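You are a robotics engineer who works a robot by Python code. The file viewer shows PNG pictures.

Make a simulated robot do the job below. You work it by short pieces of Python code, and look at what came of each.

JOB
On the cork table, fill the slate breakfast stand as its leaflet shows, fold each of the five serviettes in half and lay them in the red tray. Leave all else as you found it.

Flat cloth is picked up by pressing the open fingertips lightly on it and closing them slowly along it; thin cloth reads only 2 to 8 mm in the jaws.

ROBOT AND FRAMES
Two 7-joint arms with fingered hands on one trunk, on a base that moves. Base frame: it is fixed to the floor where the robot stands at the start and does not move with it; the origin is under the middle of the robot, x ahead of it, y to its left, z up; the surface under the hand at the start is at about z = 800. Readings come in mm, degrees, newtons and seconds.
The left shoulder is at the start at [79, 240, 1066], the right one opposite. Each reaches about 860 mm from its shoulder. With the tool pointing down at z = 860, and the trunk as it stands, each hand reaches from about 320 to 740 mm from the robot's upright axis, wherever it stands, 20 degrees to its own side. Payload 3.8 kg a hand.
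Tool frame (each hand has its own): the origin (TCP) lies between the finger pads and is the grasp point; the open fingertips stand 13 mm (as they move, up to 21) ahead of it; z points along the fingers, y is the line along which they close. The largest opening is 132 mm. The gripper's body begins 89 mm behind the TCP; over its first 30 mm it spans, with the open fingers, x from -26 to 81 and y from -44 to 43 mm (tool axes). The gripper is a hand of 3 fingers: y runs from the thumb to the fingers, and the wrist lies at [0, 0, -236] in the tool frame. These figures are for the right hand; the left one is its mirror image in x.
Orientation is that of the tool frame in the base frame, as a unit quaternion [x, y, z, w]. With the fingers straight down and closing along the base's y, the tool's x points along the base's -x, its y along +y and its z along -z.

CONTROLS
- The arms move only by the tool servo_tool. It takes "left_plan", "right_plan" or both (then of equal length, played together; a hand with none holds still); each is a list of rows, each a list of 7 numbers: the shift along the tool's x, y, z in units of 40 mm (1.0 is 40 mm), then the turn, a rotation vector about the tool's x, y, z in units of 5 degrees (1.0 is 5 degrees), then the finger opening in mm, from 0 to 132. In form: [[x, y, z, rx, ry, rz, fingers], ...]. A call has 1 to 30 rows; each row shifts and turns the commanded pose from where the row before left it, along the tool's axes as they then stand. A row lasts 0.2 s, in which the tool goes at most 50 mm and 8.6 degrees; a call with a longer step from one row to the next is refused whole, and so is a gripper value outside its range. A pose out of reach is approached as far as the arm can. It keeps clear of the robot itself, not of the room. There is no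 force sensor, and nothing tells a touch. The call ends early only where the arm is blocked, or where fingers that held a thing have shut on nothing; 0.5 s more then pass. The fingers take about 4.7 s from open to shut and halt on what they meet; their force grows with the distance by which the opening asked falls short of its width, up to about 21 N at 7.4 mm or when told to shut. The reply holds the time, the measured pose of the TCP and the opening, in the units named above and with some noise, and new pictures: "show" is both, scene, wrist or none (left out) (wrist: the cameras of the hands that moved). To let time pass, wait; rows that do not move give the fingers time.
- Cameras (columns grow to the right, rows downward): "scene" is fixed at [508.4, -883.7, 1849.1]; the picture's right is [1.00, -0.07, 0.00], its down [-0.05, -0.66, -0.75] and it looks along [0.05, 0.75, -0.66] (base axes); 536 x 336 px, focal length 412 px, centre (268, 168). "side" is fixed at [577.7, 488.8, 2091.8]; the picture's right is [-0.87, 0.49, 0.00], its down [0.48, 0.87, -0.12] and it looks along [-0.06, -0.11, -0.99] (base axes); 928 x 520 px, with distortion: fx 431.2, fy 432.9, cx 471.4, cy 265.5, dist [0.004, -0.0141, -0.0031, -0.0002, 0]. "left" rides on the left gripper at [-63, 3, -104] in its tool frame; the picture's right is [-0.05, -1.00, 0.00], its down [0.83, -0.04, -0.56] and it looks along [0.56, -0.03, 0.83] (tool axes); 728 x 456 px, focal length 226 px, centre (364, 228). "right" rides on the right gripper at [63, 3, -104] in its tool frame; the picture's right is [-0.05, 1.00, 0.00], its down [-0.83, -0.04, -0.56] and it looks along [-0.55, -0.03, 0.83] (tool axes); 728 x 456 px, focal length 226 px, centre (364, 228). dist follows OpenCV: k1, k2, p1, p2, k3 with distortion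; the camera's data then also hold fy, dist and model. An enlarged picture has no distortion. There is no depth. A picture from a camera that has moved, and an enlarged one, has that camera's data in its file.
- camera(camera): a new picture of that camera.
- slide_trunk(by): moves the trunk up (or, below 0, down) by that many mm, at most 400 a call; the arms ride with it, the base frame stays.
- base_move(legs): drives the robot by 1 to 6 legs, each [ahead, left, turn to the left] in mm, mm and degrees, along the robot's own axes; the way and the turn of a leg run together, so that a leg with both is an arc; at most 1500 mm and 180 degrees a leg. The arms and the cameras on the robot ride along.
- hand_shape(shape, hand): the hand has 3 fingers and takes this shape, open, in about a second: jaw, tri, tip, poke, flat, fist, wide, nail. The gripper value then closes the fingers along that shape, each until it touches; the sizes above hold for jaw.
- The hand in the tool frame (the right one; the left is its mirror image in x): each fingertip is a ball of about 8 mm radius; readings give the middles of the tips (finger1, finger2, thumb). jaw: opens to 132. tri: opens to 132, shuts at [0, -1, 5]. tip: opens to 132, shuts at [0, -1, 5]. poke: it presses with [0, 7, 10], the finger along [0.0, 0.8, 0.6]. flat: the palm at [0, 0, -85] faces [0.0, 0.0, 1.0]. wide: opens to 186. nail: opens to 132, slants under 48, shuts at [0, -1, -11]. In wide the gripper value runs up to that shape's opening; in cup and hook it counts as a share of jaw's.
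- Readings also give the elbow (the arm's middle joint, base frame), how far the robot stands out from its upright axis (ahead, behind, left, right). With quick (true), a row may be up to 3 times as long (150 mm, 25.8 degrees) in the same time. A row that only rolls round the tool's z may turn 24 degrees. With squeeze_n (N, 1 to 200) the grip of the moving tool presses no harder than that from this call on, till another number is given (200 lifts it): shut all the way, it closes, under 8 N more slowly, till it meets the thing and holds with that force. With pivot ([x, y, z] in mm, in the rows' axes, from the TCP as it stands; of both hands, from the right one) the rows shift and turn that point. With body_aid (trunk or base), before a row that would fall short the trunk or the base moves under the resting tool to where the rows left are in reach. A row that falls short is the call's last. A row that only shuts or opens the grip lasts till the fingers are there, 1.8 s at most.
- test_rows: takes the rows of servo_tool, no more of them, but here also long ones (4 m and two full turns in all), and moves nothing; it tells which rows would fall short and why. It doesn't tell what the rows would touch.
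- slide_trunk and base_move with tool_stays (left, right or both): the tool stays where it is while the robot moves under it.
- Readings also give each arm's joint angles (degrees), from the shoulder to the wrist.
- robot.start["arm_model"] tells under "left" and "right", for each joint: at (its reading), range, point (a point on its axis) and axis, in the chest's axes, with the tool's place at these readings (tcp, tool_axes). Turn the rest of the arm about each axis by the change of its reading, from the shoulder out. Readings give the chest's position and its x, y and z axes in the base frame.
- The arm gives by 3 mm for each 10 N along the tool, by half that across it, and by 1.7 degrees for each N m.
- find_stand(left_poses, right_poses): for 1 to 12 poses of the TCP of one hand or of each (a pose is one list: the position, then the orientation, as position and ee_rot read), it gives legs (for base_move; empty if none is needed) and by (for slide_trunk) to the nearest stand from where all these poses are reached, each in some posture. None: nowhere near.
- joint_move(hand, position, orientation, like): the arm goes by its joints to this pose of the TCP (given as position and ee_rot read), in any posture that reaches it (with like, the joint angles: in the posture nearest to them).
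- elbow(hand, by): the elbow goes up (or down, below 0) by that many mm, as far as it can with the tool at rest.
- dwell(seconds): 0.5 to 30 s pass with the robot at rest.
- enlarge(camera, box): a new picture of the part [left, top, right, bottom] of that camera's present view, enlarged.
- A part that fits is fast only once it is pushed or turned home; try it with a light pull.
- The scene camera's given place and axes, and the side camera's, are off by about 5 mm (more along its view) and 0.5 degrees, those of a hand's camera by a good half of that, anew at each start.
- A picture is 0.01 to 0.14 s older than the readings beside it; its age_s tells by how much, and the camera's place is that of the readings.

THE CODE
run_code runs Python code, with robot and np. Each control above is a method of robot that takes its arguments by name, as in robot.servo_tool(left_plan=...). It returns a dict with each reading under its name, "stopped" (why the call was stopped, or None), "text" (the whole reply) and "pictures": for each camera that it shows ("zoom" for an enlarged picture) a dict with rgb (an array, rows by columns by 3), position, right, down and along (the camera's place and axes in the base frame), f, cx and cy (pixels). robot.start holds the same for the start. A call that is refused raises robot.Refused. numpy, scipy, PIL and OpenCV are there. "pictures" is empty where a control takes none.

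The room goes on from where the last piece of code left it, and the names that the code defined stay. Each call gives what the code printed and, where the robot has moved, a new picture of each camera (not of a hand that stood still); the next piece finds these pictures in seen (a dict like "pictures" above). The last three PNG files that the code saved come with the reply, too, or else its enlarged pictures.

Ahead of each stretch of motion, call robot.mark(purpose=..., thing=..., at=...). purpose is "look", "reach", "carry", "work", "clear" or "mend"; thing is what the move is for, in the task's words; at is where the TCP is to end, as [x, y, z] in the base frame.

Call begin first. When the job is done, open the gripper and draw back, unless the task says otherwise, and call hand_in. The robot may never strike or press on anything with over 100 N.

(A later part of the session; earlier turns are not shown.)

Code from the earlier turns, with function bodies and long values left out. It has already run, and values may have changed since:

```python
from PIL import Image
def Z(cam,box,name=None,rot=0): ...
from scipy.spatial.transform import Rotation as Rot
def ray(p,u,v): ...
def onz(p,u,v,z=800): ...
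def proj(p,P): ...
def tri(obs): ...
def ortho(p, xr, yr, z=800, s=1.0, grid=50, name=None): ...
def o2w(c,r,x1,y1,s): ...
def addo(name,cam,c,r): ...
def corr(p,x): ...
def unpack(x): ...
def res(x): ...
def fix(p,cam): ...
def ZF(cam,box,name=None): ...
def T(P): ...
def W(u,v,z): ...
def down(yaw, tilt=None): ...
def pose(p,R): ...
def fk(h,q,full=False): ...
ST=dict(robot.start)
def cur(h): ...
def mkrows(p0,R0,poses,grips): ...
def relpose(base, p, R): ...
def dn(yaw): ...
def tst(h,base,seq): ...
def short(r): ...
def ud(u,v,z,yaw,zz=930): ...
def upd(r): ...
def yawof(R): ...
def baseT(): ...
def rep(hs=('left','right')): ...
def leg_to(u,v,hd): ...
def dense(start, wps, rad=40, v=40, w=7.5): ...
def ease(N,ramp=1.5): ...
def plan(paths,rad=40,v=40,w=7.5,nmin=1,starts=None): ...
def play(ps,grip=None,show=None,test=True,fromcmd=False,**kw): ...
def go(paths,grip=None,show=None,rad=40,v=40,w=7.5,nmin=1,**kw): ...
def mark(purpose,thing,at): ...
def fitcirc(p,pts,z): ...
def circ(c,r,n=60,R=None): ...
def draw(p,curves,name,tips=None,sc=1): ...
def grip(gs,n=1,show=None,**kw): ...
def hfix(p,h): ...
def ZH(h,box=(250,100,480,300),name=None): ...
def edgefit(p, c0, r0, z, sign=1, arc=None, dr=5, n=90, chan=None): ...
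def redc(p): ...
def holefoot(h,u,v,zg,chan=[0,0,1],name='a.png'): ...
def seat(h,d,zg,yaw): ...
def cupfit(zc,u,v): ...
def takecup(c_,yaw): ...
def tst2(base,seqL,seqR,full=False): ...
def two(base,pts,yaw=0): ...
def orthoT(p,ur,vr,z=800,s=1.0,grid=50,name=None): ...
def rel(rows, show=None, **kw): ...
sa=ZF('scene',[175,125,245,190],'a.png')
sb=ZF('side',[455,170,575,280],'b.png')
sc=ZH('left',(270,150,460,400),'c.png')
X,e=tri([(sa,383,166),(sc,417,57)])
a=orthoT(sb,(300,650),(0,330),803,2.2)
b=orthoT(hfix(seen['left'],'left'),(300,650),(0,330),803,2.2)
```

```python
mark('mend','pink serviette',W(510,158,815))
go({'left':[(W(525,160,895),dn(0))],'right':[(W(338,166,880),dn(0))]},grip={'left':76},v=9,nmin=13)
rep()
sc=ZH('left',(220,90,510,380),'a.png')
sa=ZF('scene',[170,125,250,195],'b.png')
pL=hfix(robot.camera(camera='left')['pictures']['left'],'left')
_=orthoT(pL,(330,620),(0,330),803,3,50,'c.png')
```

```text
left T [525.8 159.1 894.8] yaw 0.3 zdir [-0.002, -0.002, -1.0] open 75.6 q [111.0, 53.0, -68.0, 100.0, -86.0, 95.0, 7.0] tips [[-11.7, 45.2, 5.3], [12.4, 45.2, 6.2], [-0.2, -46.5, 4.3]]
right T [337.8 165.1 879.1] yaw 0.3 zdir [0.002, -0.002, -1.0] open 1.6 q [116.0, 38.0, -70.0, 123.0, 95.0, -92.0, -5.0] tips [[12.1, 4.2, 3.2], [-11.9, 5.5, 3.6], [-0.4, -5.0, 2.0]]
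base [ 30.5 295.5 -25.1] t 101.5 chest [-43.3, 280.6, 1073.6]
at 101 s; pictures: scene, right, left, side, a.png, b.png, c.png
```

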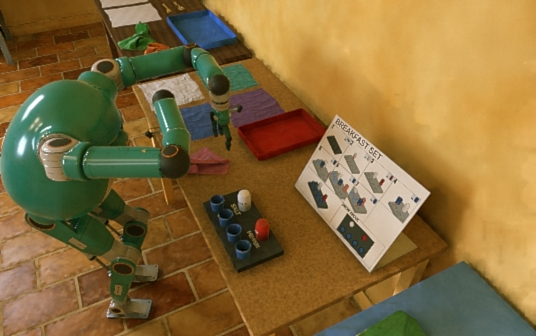

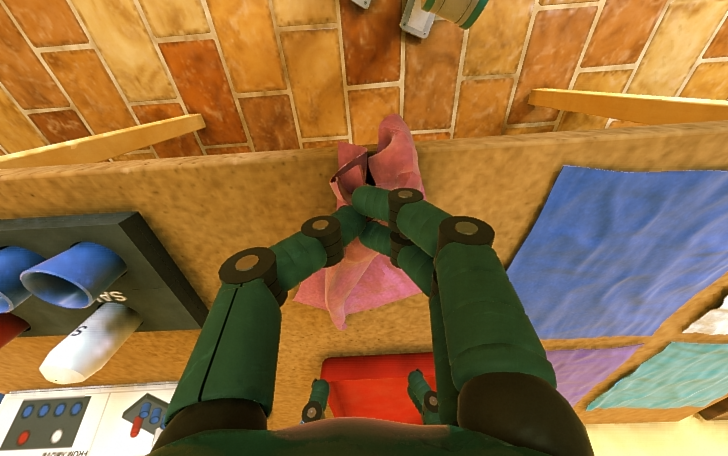

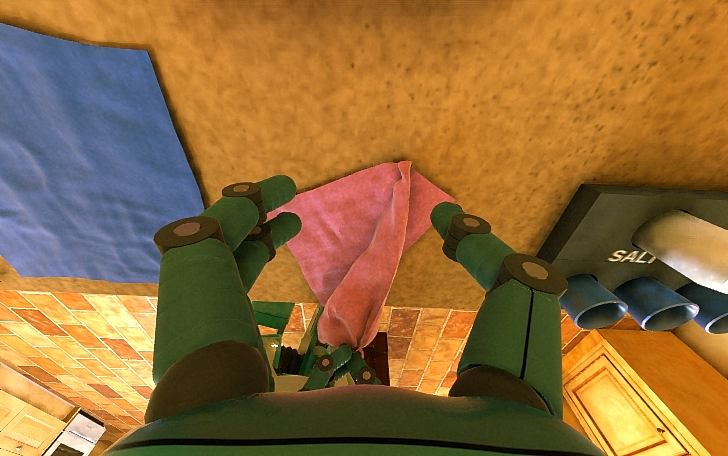

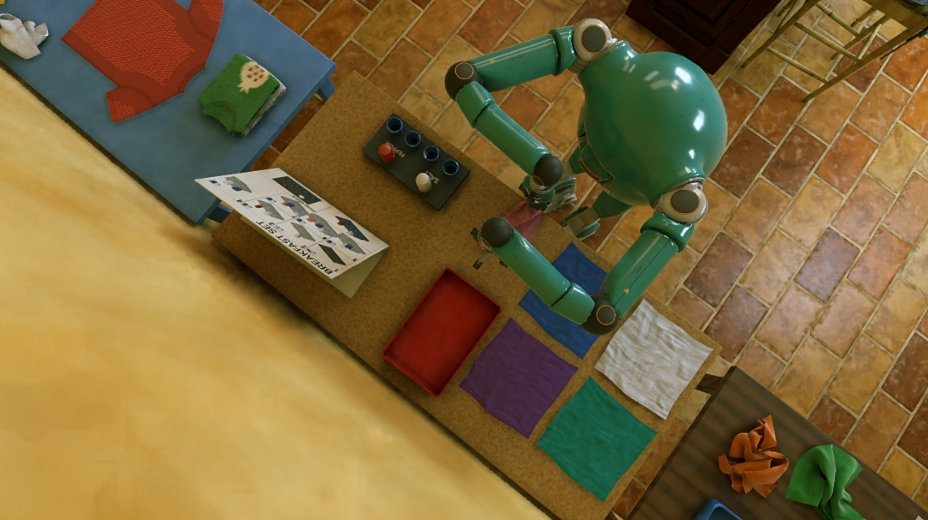

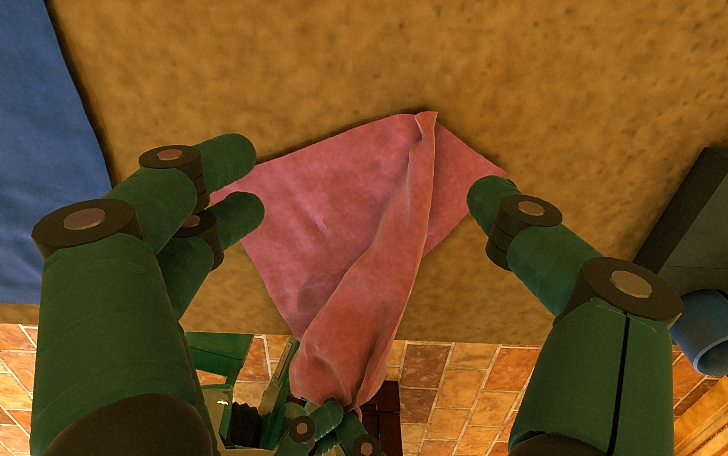

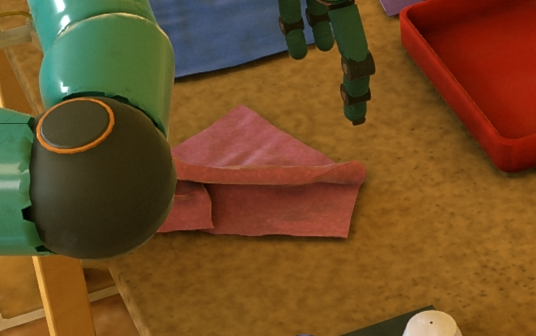

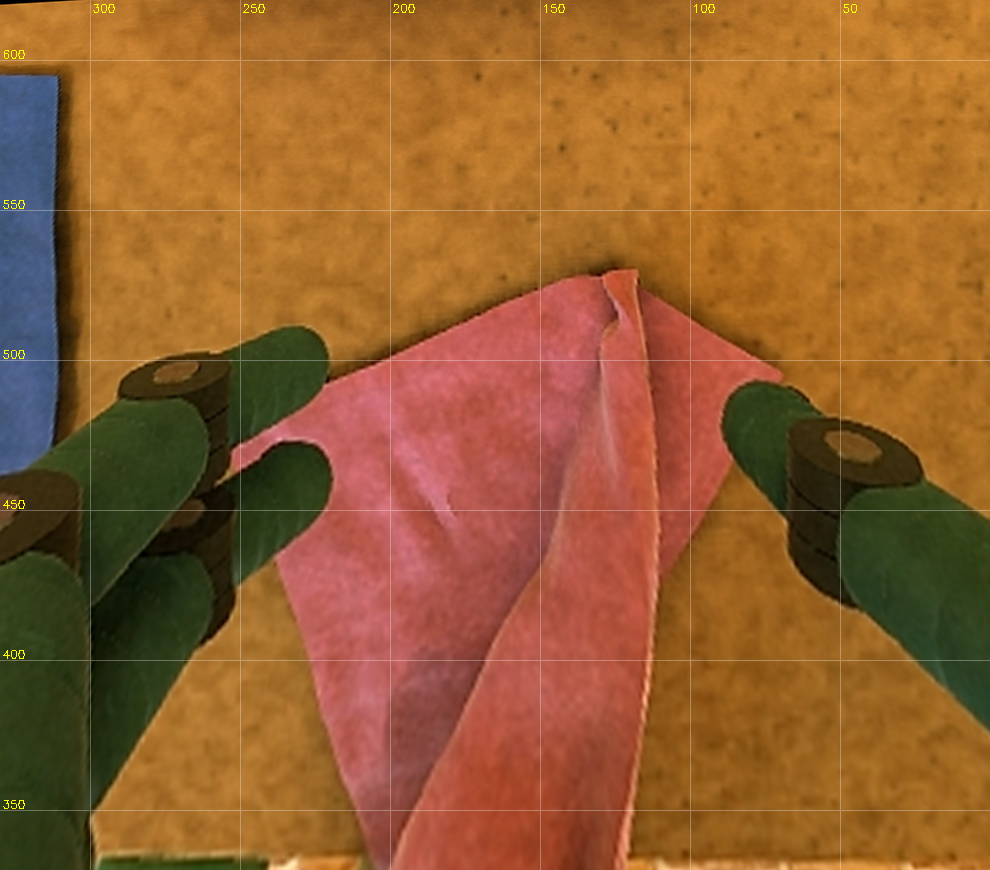

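```python
def roll(R,a): return R*Rot.from_euler('x',a,degrees=True)
g=W(496,125,816)
mark('mend','pink serviette',g)
Rr_=roll(dn(0),-0.8)
go({'left':[(g+[0,0,50],Rr_,12),(g+[0,0,10],Rr_,12),(g,Rr_,6)]},grip={'left':36},rad=12)
rep(['left'])
sc=ZH('left',(220,90,510,380),'a.png')
```

```text
left T [496.  123.8 817.3] yaw -0.1 zdir [0.006, 0.009, -1.0] open 35.8 q [106.0, 44.0, -72.0, 98.0, -94.0, 90.0, 12.0] tips [[-11.9, 26.4, 4.1], [12.1, 25.7, 4.8], [0.1, -26.2, 3.7]]
base [ 30.5 295.5 -25.1] t 104.1 chest [-43.5, 280.7, 1073.6]
at 104 s; pictures: scene, left, side, a.png
```

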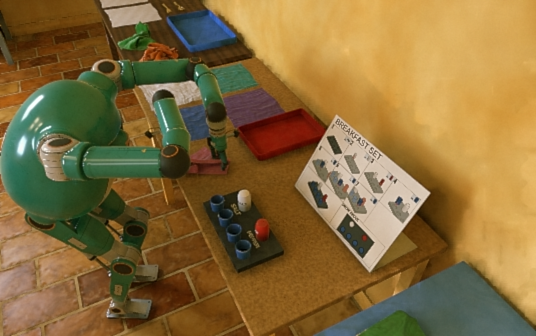

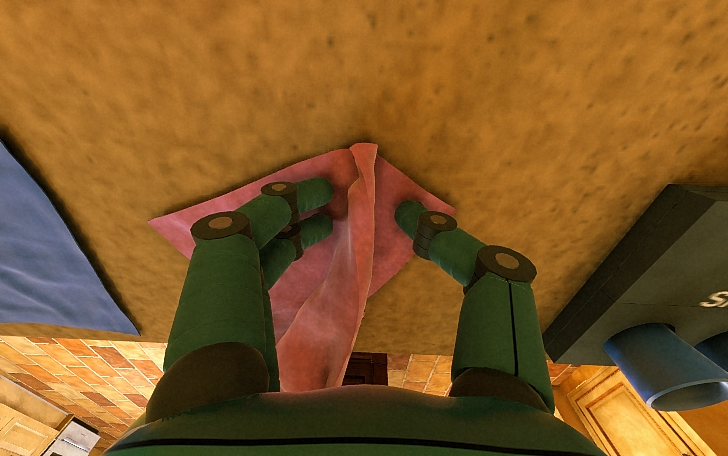

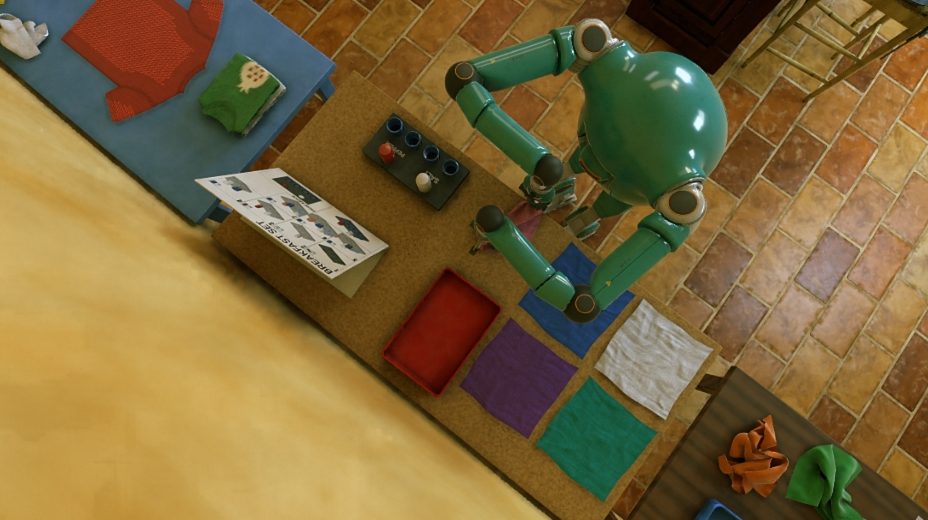

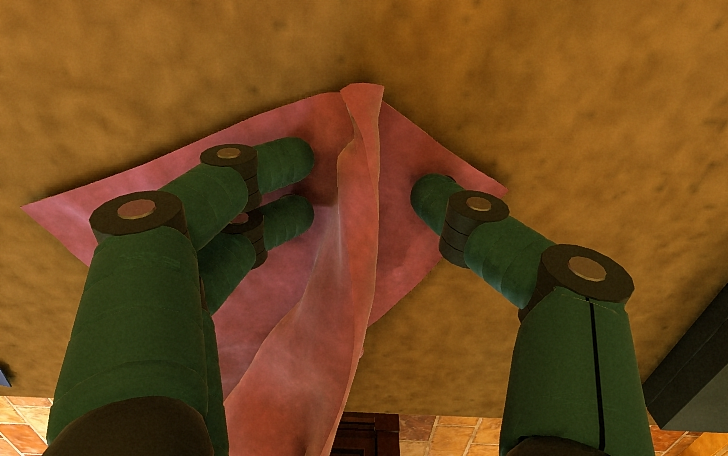

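```python
gs=list(range(41,97,5))
rel({'left':[[0,0,0.04,0.02,0,0,g] for g in gs]});rep(['left'])
sc=ZH('left',(120,60,600,380),'a.png')
pL=hfix(robot.camera(camera='left')['pictures']['left'],'left')
_=orthoT(pL,(330,620),(0,330),804,3,50,'c.png')
```

```text
left T [496.  125.1 816.6] yaw -0.1 zdir [0.006, 0.009, -1.0] open 96.0 q [106.0, 44.0, -72.0, 98.0, -94.0, 90.0, 12.0] tips [[-12.1, 55.3, 4.7], [12.3, 54.9, 5.9], [-0.4, -57.6, 4.0]]
base [ 30.5 295.5 -25.1] t 107.7 chest [-43.5, 280.8, 1073.6]
at 108 s; pictures: scene, left, side, a.png, c.png
```

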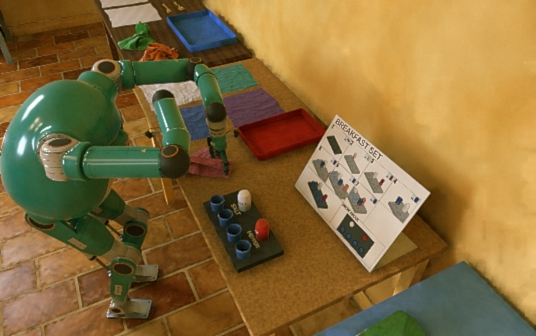

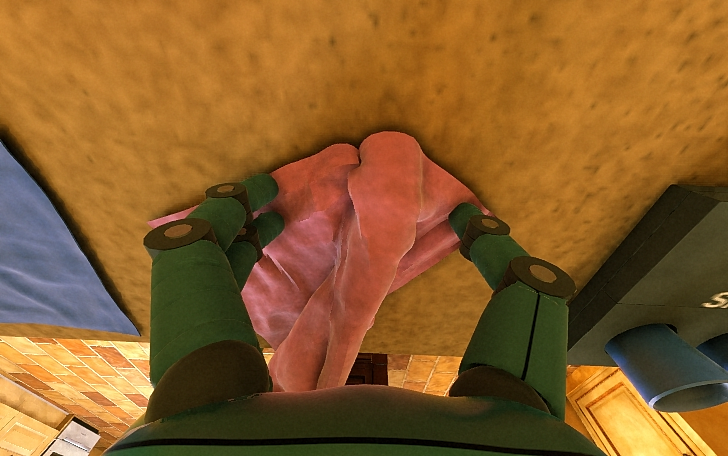

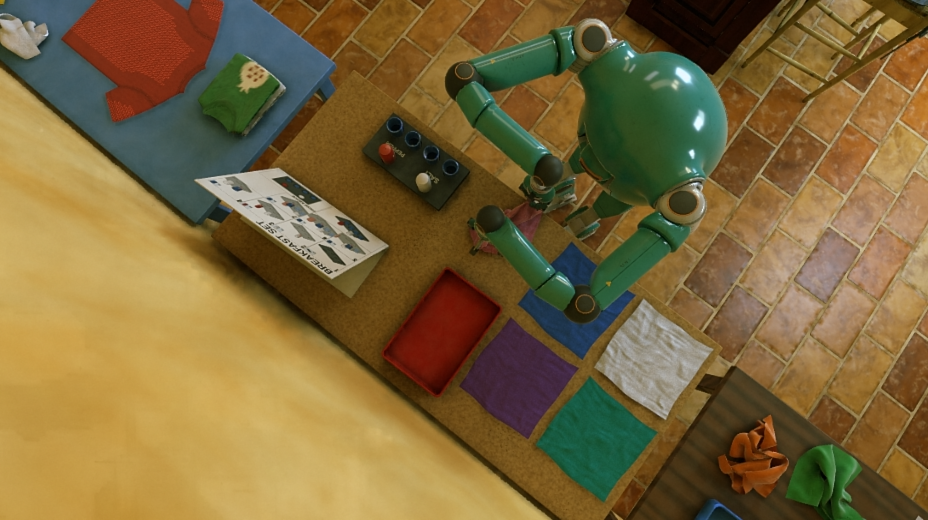

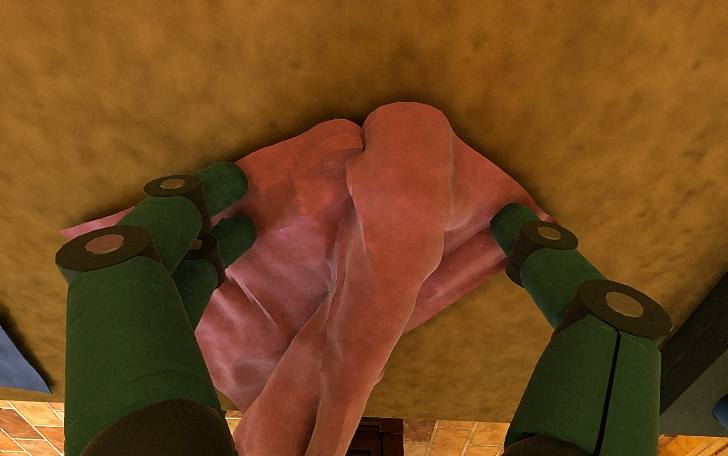

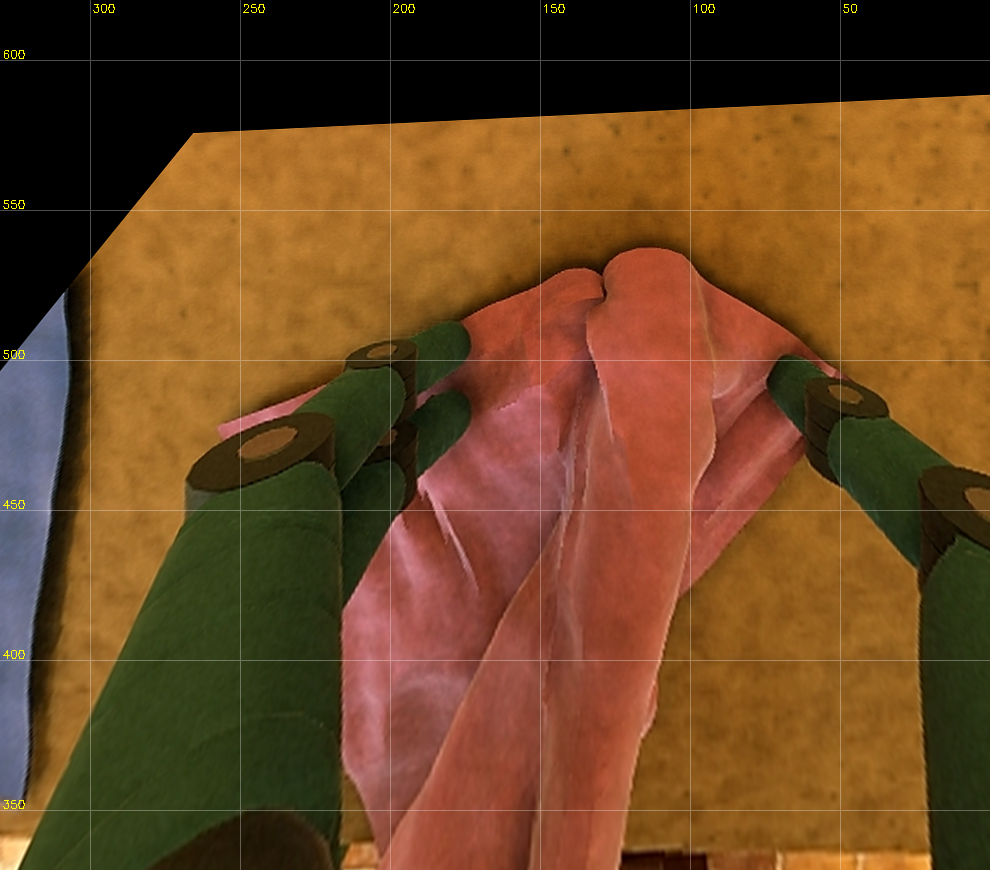

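```python
rel({'left':[[0,0,-1.8,-3,0,0,96]]+[[0,-5,0.33,0,0,0,96]]*6});rep(['left'])
pL=hfix(robot.camera(camera='left')['pictures']['left'],'left')
_=orthoT(pL,(330,620),(-20,310),804,3,50,'c.png')
```

```text
left T [496.3  96.3 818.5] yaw -0.1 zdir [0.003, 0.044, -0.999] open 95.6 q [108.0, 38.0, -73.0, 90.0, -93.0, 92.0, 10.0] tips [[-12.1, 55.3, 4.7], [12.3, 54.9, 5.9], [0.4, -55.4, 4.1]]
base [ 30.5 295.5 -25.1] t 109.6 chest [-44.4, 281.3, 1073.4]
at 110 s; pictures: scene, left, side, c.png
```

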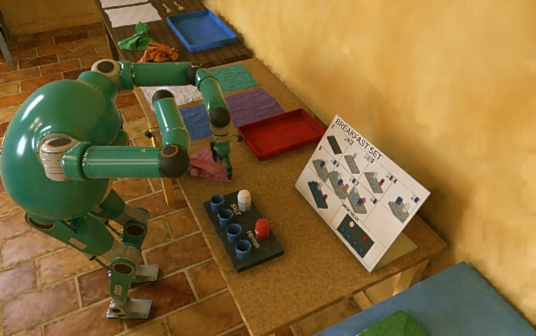

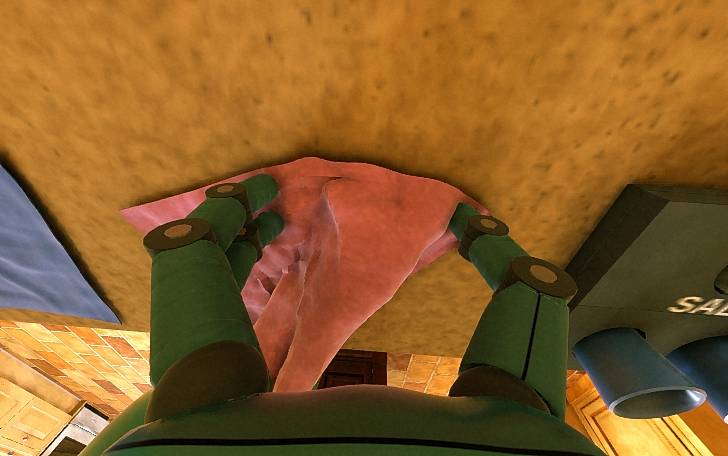

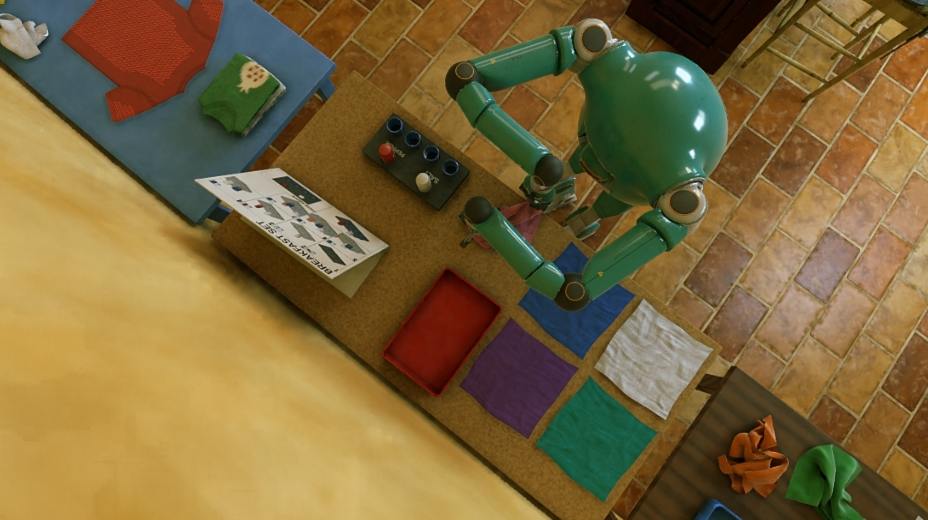

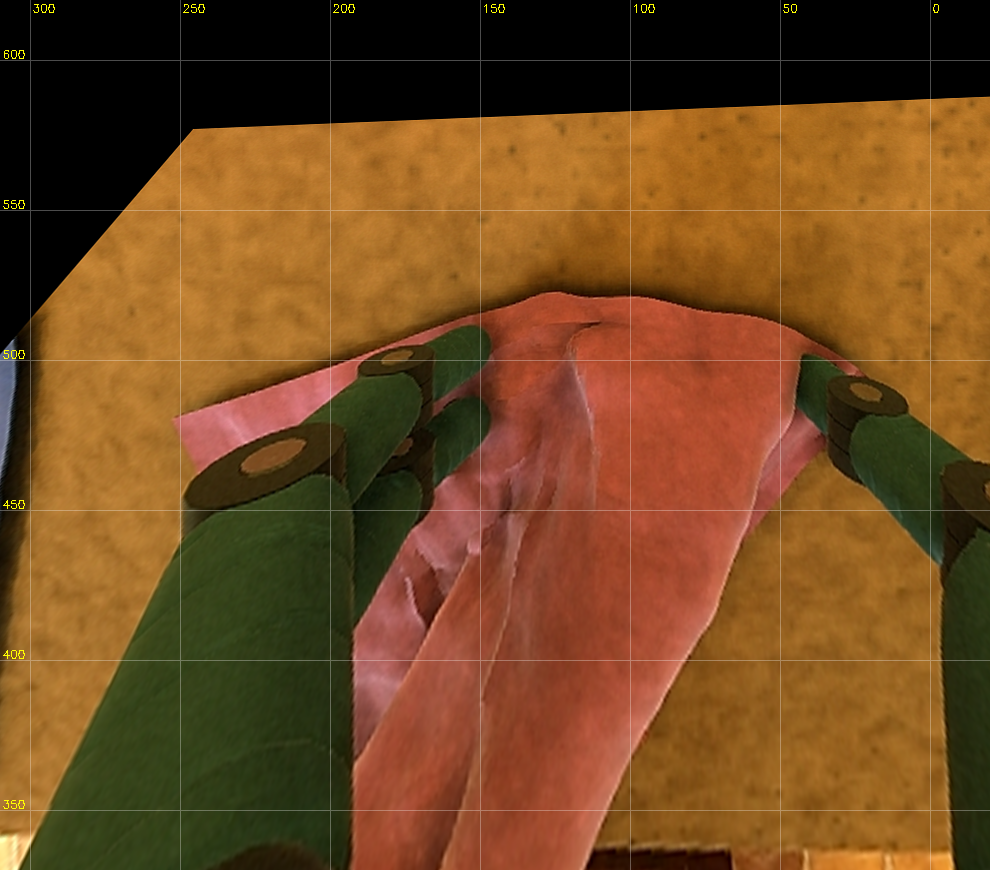

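```python
g=W(491,130,815.5);Rr_=roll(dn(0),-0.3)
mark('mend','pink serviette',g)
p0,R0=cur('left')
go({'left':[(p0+[0,0,24],R0,10),(g+[0,0,27],Rr_,10),(g+[0,0,8],Rr_,10),(g,Rr_,6)]},grip={'left':[96,96,58]},rad=10,nmin=12)
rep(['left'])
sc=ZH('left',(200,80,530,300),'a.png')
gs=[54,50,46,42,38,34,30,26]
rel({'left':[[0,0,0.01,0,0,0,g] for g in gs]});rep(['left'])
sc=ZH('left',(200,80,530,300),'b.png')
```

```text
left T [490.8 127.7 816.7] yaw -0.4 zdir [-0.0, 0.008, -1.0] open 57.2 q [106.0, 45.0, -72.0, 100.0, -94.0, 90.0, 12.0] tips [[-11.9, 36.7, 4.7], [12.3, 36.9, 5.0], [0.1, -36.1, 3.9]]
base [ 30.5 295.5 -25.1] t 112.5 chest [-44.2, 280.8, 1073.5]
left T [491.2 130.1 814. ] yaw -0.1 zdir [0.003, 0.024, -1.0] open 18.0 q [106.0, 44.0, -72.0, 99.0, -94.0, 90.0, 13.0] tips [[-11.9, 11.8, 3.6], [11.7, 10.2, 2.6], [-0.2, -10.1, -0.3]]
base [ 30.5 295.5 -25.1] t 115.0 chest [-44.0, 281.0, 1073.4]
at 115 s; pictures: scene, left, side, a.png, b.png
```

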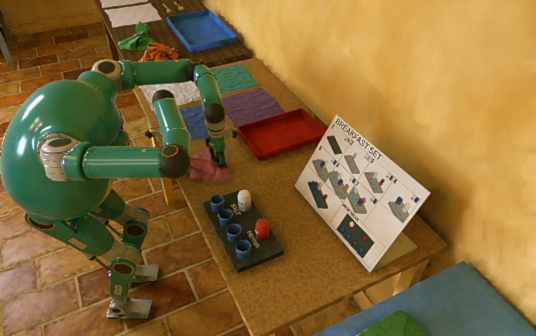

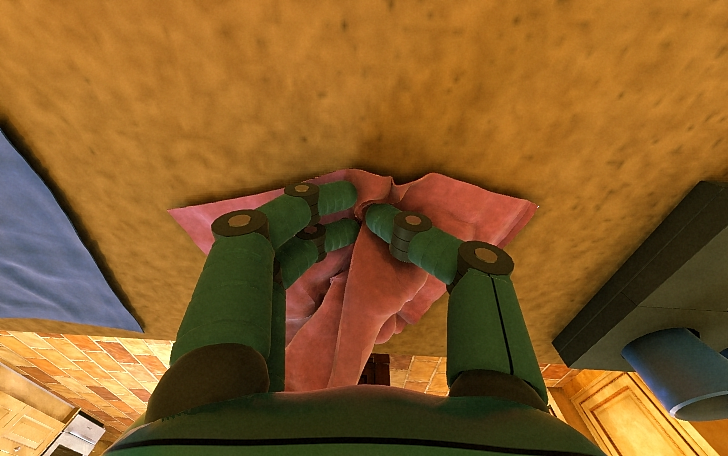

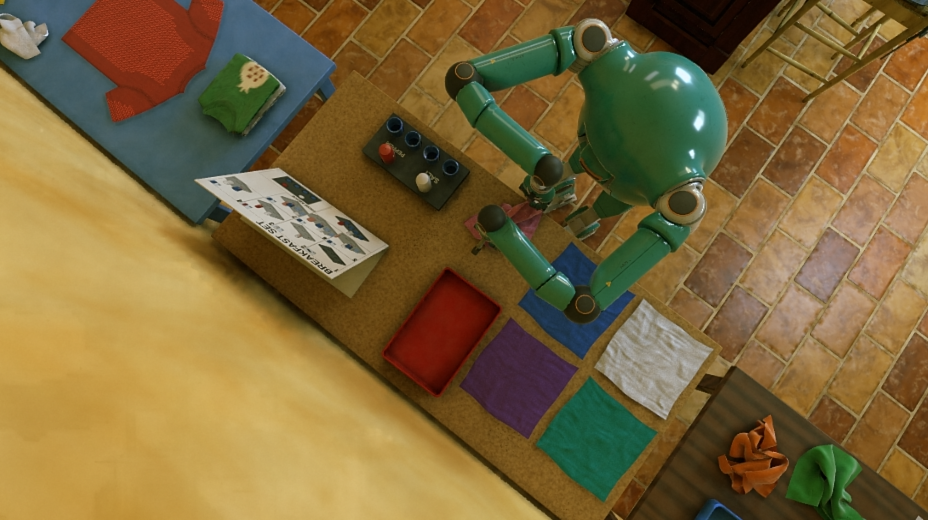

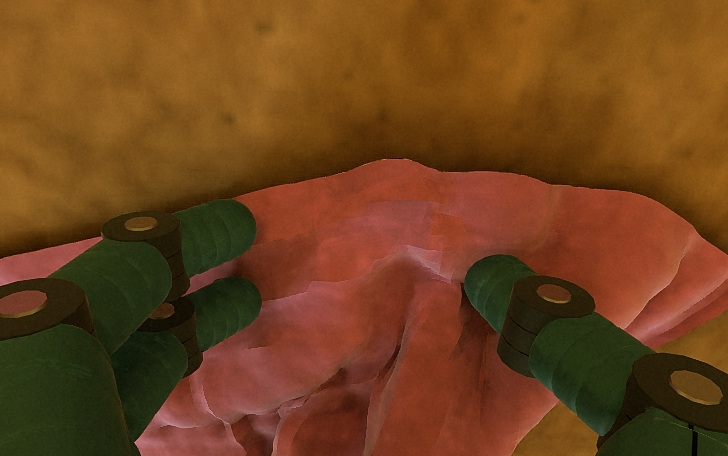

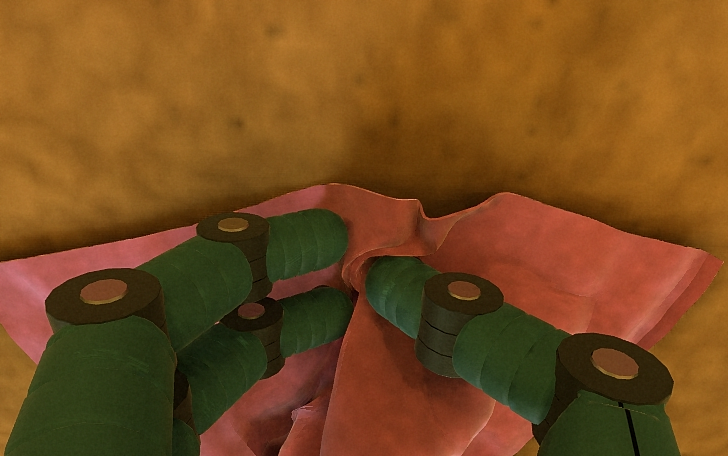

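```python
rel({'left':[[0,0,0,0,0,0,g] for g in (14,9,4,0)]});rep(['left'])
sc=ZH('left',(260,120,470,280),'a.png')
rel({'left':[[0,0,-d,0,0,0,0] for d in (3,6,8,8,8)]});rep(['left'])
sc=ZH('left',(200,80,530,300),'b.png')
sa=ZF('scene',[170,120,250,190],'c.png')
```

```text
left T [491.  130.3 814.5] yaw -0.1 zdir [0.001, 0.024, -1.0] open 7.6 q [106.0, 44.0, -72.0, 99.0, -94.0, 90.0, 13.0] tips [[-12.5, 8.1, 3.7], [11.9, 7.8, 2.8], [0.5, -5.4, -0.4]]
base [ 30.5 295.5 -25.1] t 116.4 chest [-44.0, 281.0, 1073.4]
left T [490.5 128.2 844.7] yaw -0.1 zdir [0.002, 0.022, -1.0] open 4.6 q [109.0, 45.0, -72.0, 99.0, -90.0, 92.0, 13.0] tips [[-12.1, 6.0, 2.8], [11.9, 5.0, 4.1], [0.1, -6.6, 1.2]]
base [ 30.5 295.5 -25.1] t 117.9 chest [-43.6, 280.5, 1074.2]
at 118 s; pictures: scene, left, side, a.png, b.png, c.png
```

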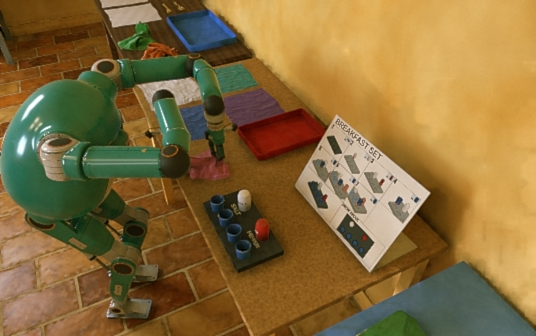

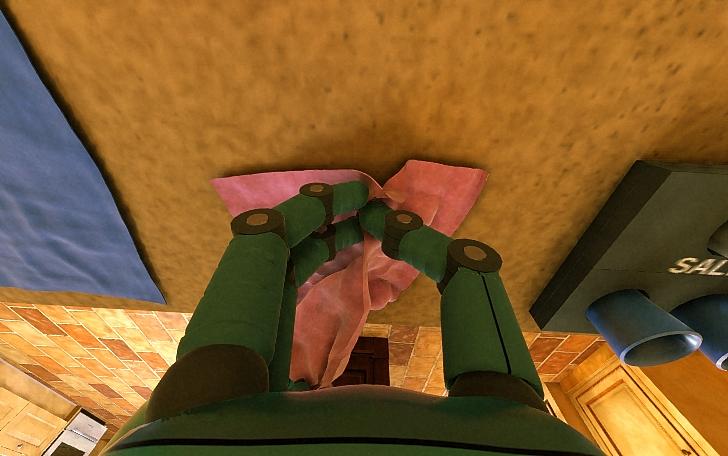

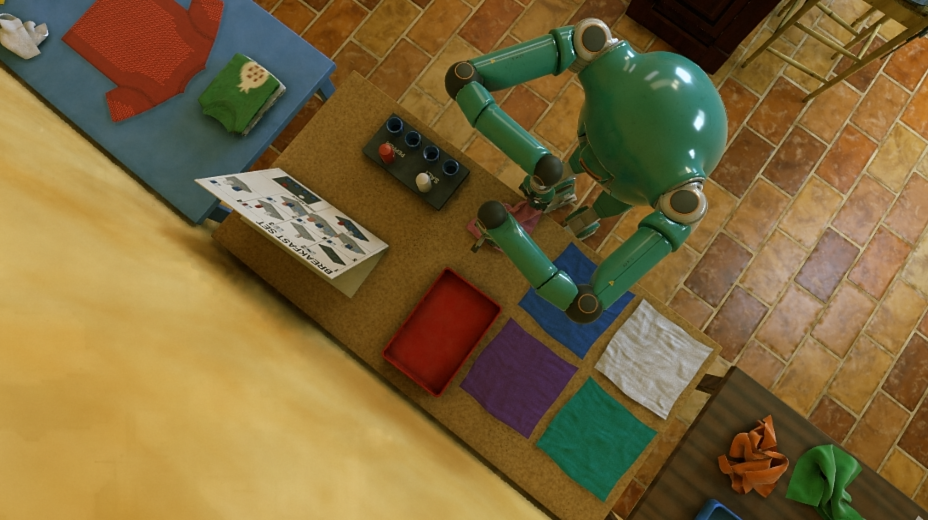

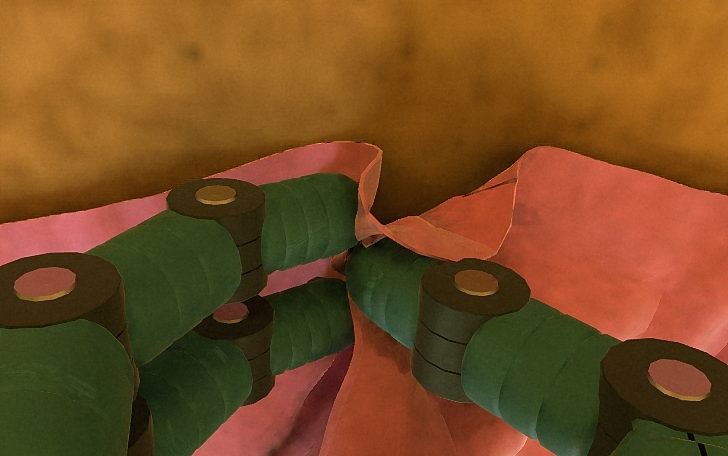

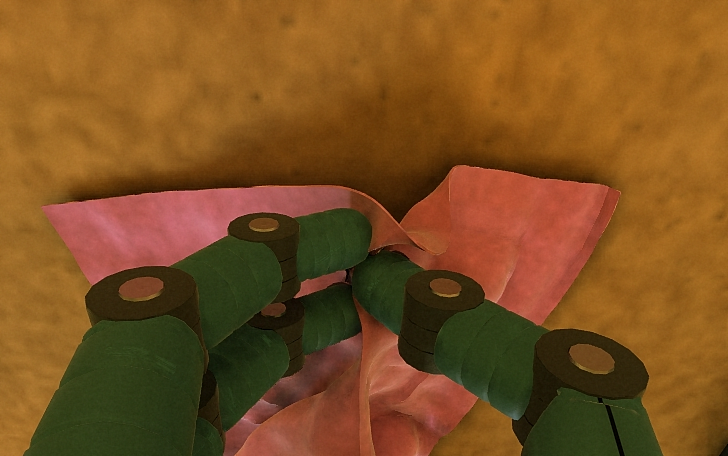

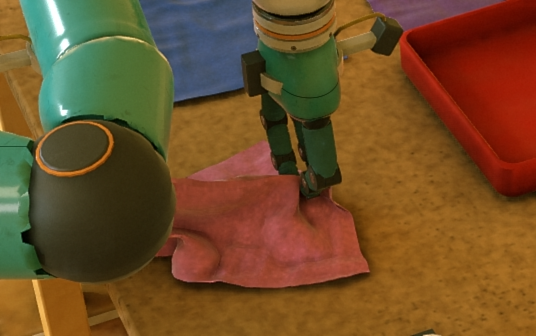

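```python
gl,gr=W(572,165,965),W(394,166,965)
mark('work','pink serviette',gr)
go({'left':[(W(520,150,920),dn(0)),(gl,dn(0))],'right':[(W(350,166,930),dn(0)),(gr,dn(0))]},v=16,rad=30)
rep()
sa=ZF('scene',[165,95,265,190],'a.png')
sc=ZH('left',(240,100,490,400),'b.png')
sd=ZH('right',(240,70,490,370),'c.png')
```

```text
left T [571.8 165.1 964.2] yaw -0.2 zdir [0.001, 0.006, -1.0] open 3.0 q [117.0, 53.0, -65.0, 88.0, -82.0, 102.0, -3.0] tips [[-11.7, 6.9, 3.8], [11.9, 5.0, 4.1], [0.0, -5.4, 1.3]]
right T [395.3 166.1 965.2] yaw -0.0 zdir [-0.004, 0.001, -1.0] open 1.6 q [123.0, 36.0, -64.0, 106.0, 103.0, -99.0, -16.0] tips [[12.1, 4.2, 3.2], [-12.2, 7.3, 3.9], [-0.4, -5.0, 2.0]]
base [ 30.5 295.5 -25.1] t 120.6 chest [-43.5, 280.5, 1074.2]
at 121 s; pictures: scene, right, left, side, a.png, b.png, c.png
```

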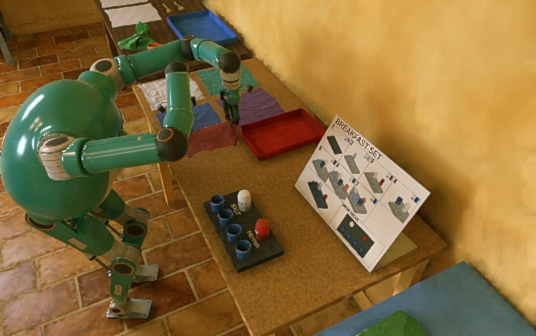

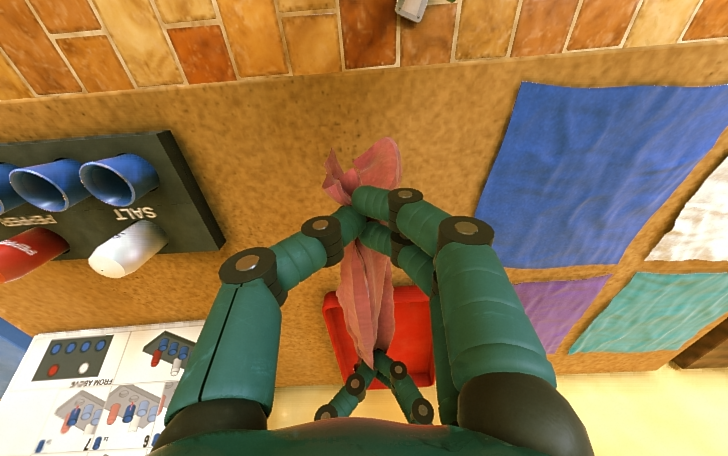

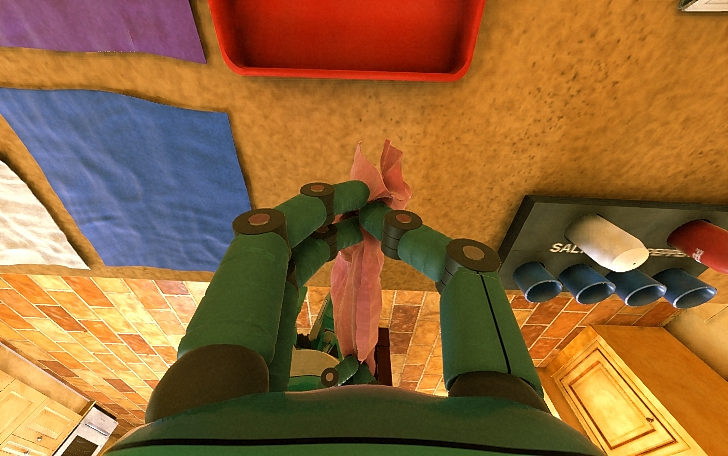

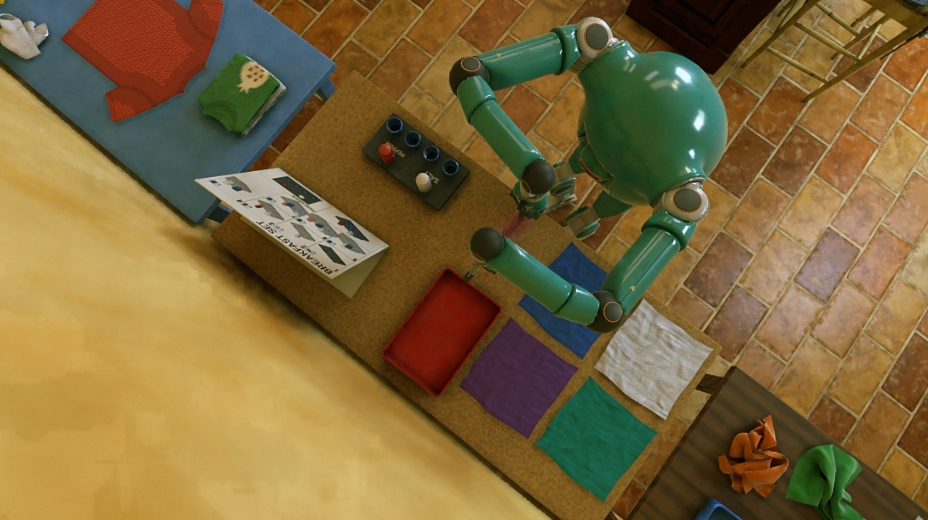

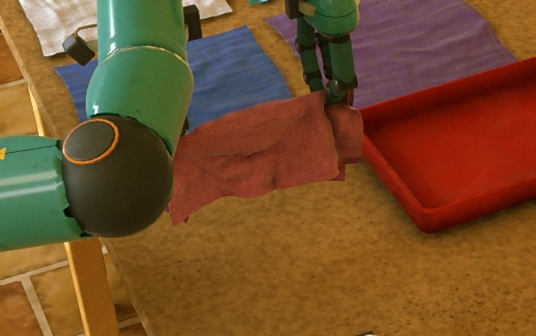

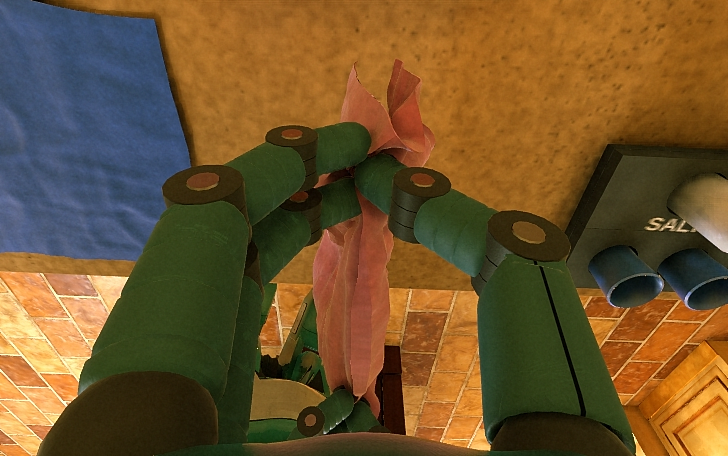

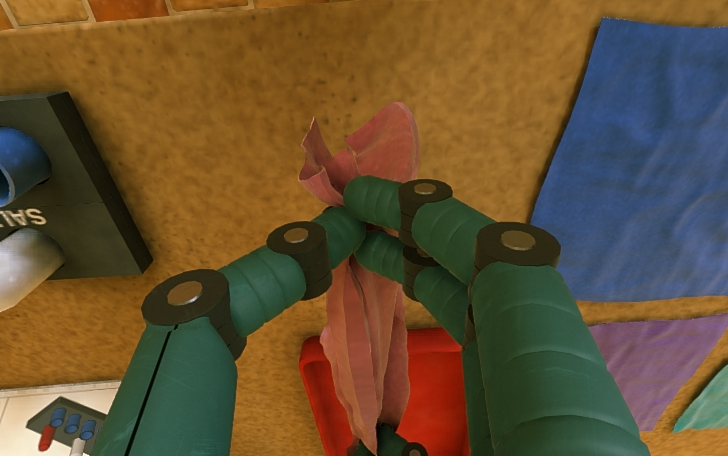

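```python
for uu in (950,1000,1040,1080,1150):
    r=robot.find_stand(left_poses=[pose(W(uu,175,830),dn(0))])
    if r.get('legs') is not None:
        x,y,h=ST['robot x, y, heading'];p=np.array([x,y,0.])
        for a,l,t in r['legs']: p=p+Rot.from_euler('z',h,degrees=True).apply([a,l,0]);h+=t
        print(uu,T(p),h-22.5,r['by'])
    else: print(uu,r['text'])
print(T(onz(sa,340,180,850)),T(onz(sa,340,180,835)))
X,e=tri([(sa,345,180),(sc,399,60)]);print(T(X),e)
def lay_test(b,uL,uR,pts):
    L=[(W(uL,v,z),roll(dn(0),a)) for v,z,a in pts];R=[(W(uR,v,z),roll(dn(0),a)) for v,z,a in pts]
    return tst2(b,L,R)
for b in [(195,285,-25),(205,290,-25),(205,300,-28)]:
    print(b,lay_test(b,884,696,[(300,965,-8),(315,935,-10),(240,905,-5),(145,846,0),(125,846,0),(125,900,0)]))
```

```text
950 [202.5 132.2   0. ] -55.1 0.0
1000 [202.5 132.2   0. ] -55.1 0.0
1040 legs: None
by: None
1080 legs: None
by: None
1150 legs: None
by: None
[572.2 150.9 850. ] [578.8 168.4 835. ]
[582.4 146.5 848.7] [5.8, 5.8]
(195, 285, -25) every row is in reach
(205, 290, -25) every row is in reach
(205, 300, -28) every row is in reach
at 121 s; pictures: scene, side
```

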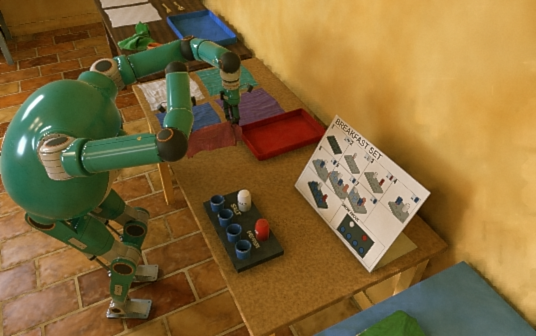

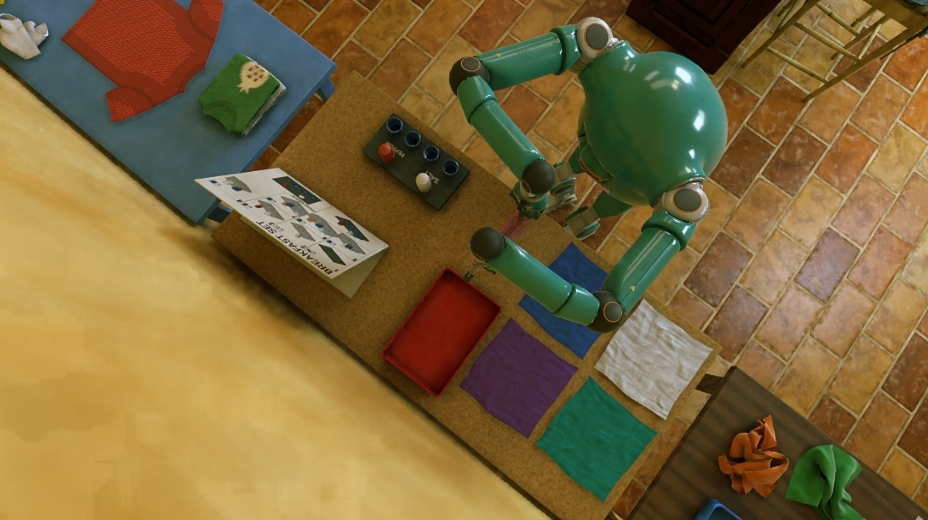

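```python
SB=(198,285,-25)
mark('carry','pink serviette',W(696,145,846))
r=upd(robot.base_move(legs=[leg_to(*SB)]));rep()
uL,uR=884,698
pl,pr=cur('left')[0],cur('right')[0]
go({'left':[(W(uL-30,290,975),roll(dn(0),-7)),(W(uL,318,945),roll(dn(0),-10))],'right':[(W(uR-30,290,975),roll(dn(0),-7)),(W(uR,318,945),roll(dn(0),-10))]},v=26)
rep()
sa=ZF('scene',[215,60,335,170],'a.png')
sc=ZH('left',(200,80,530,400),'b.png')
sd=ZH('right',(200,70,530,390),'c.png')
```

```text
left T [739.5 154.5 964.6] yaw -0.1 zdir [0.001, 0.006, -1.0] open 3.0 q [117.0, 53.0, -65.0, 88.0, -82.0, 102.0, -3.0] tips [[-11.7, 6.9, 3.8], [11.9, 5.0, 4.1], [0.0, -5.4, 1.3]]
right T [563.  155.8 964.8] yaw 0.1 zdir [-0.004, 0.001, -1.0] open 1.6 q [123.0, 36.0, -64.0, 106.0, 103.0, -99.0, -16.0] tips [[12.1, 4.2, 3.2], [-12.2, 7.3, 3.9], [-0.4, -5.0, 2.0]]
base [195.7 281.3 -24.8] t 123.1 chest [115.3, 334.8, 1074.1]
left T [881.9 318.5 946. ] yaw -0.0 zdir [-0.004, 0.172, -0.985] open 3.0 q [118.0, 65.0, -78.0, 68.0, -86.0, 104.0, -36.0] tips [[-11.7, 6.9, 3.8], [11.9, 5.0, 4.1], [0.0, -5.4, 1.3]]
right T [700.  317.3 946.2] yaw -0.2 zdir [0.007, 0.175, -0.984] open 1.6 q [129.0, 4.0, -66.0, 53.0, 97.0, -91.0, -36.0] tips [[12.1, 4.2, 3.2], [-12.2, 7.3, 3.9], [-0.4, -5.0, 2.0]]
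base [196.  281.3 -24.8] t 125.9 chest [115.3, 334.6, 1073.4]
at 126 s; pictures: scene, right, left, side, a.png, b.png, c.png
```

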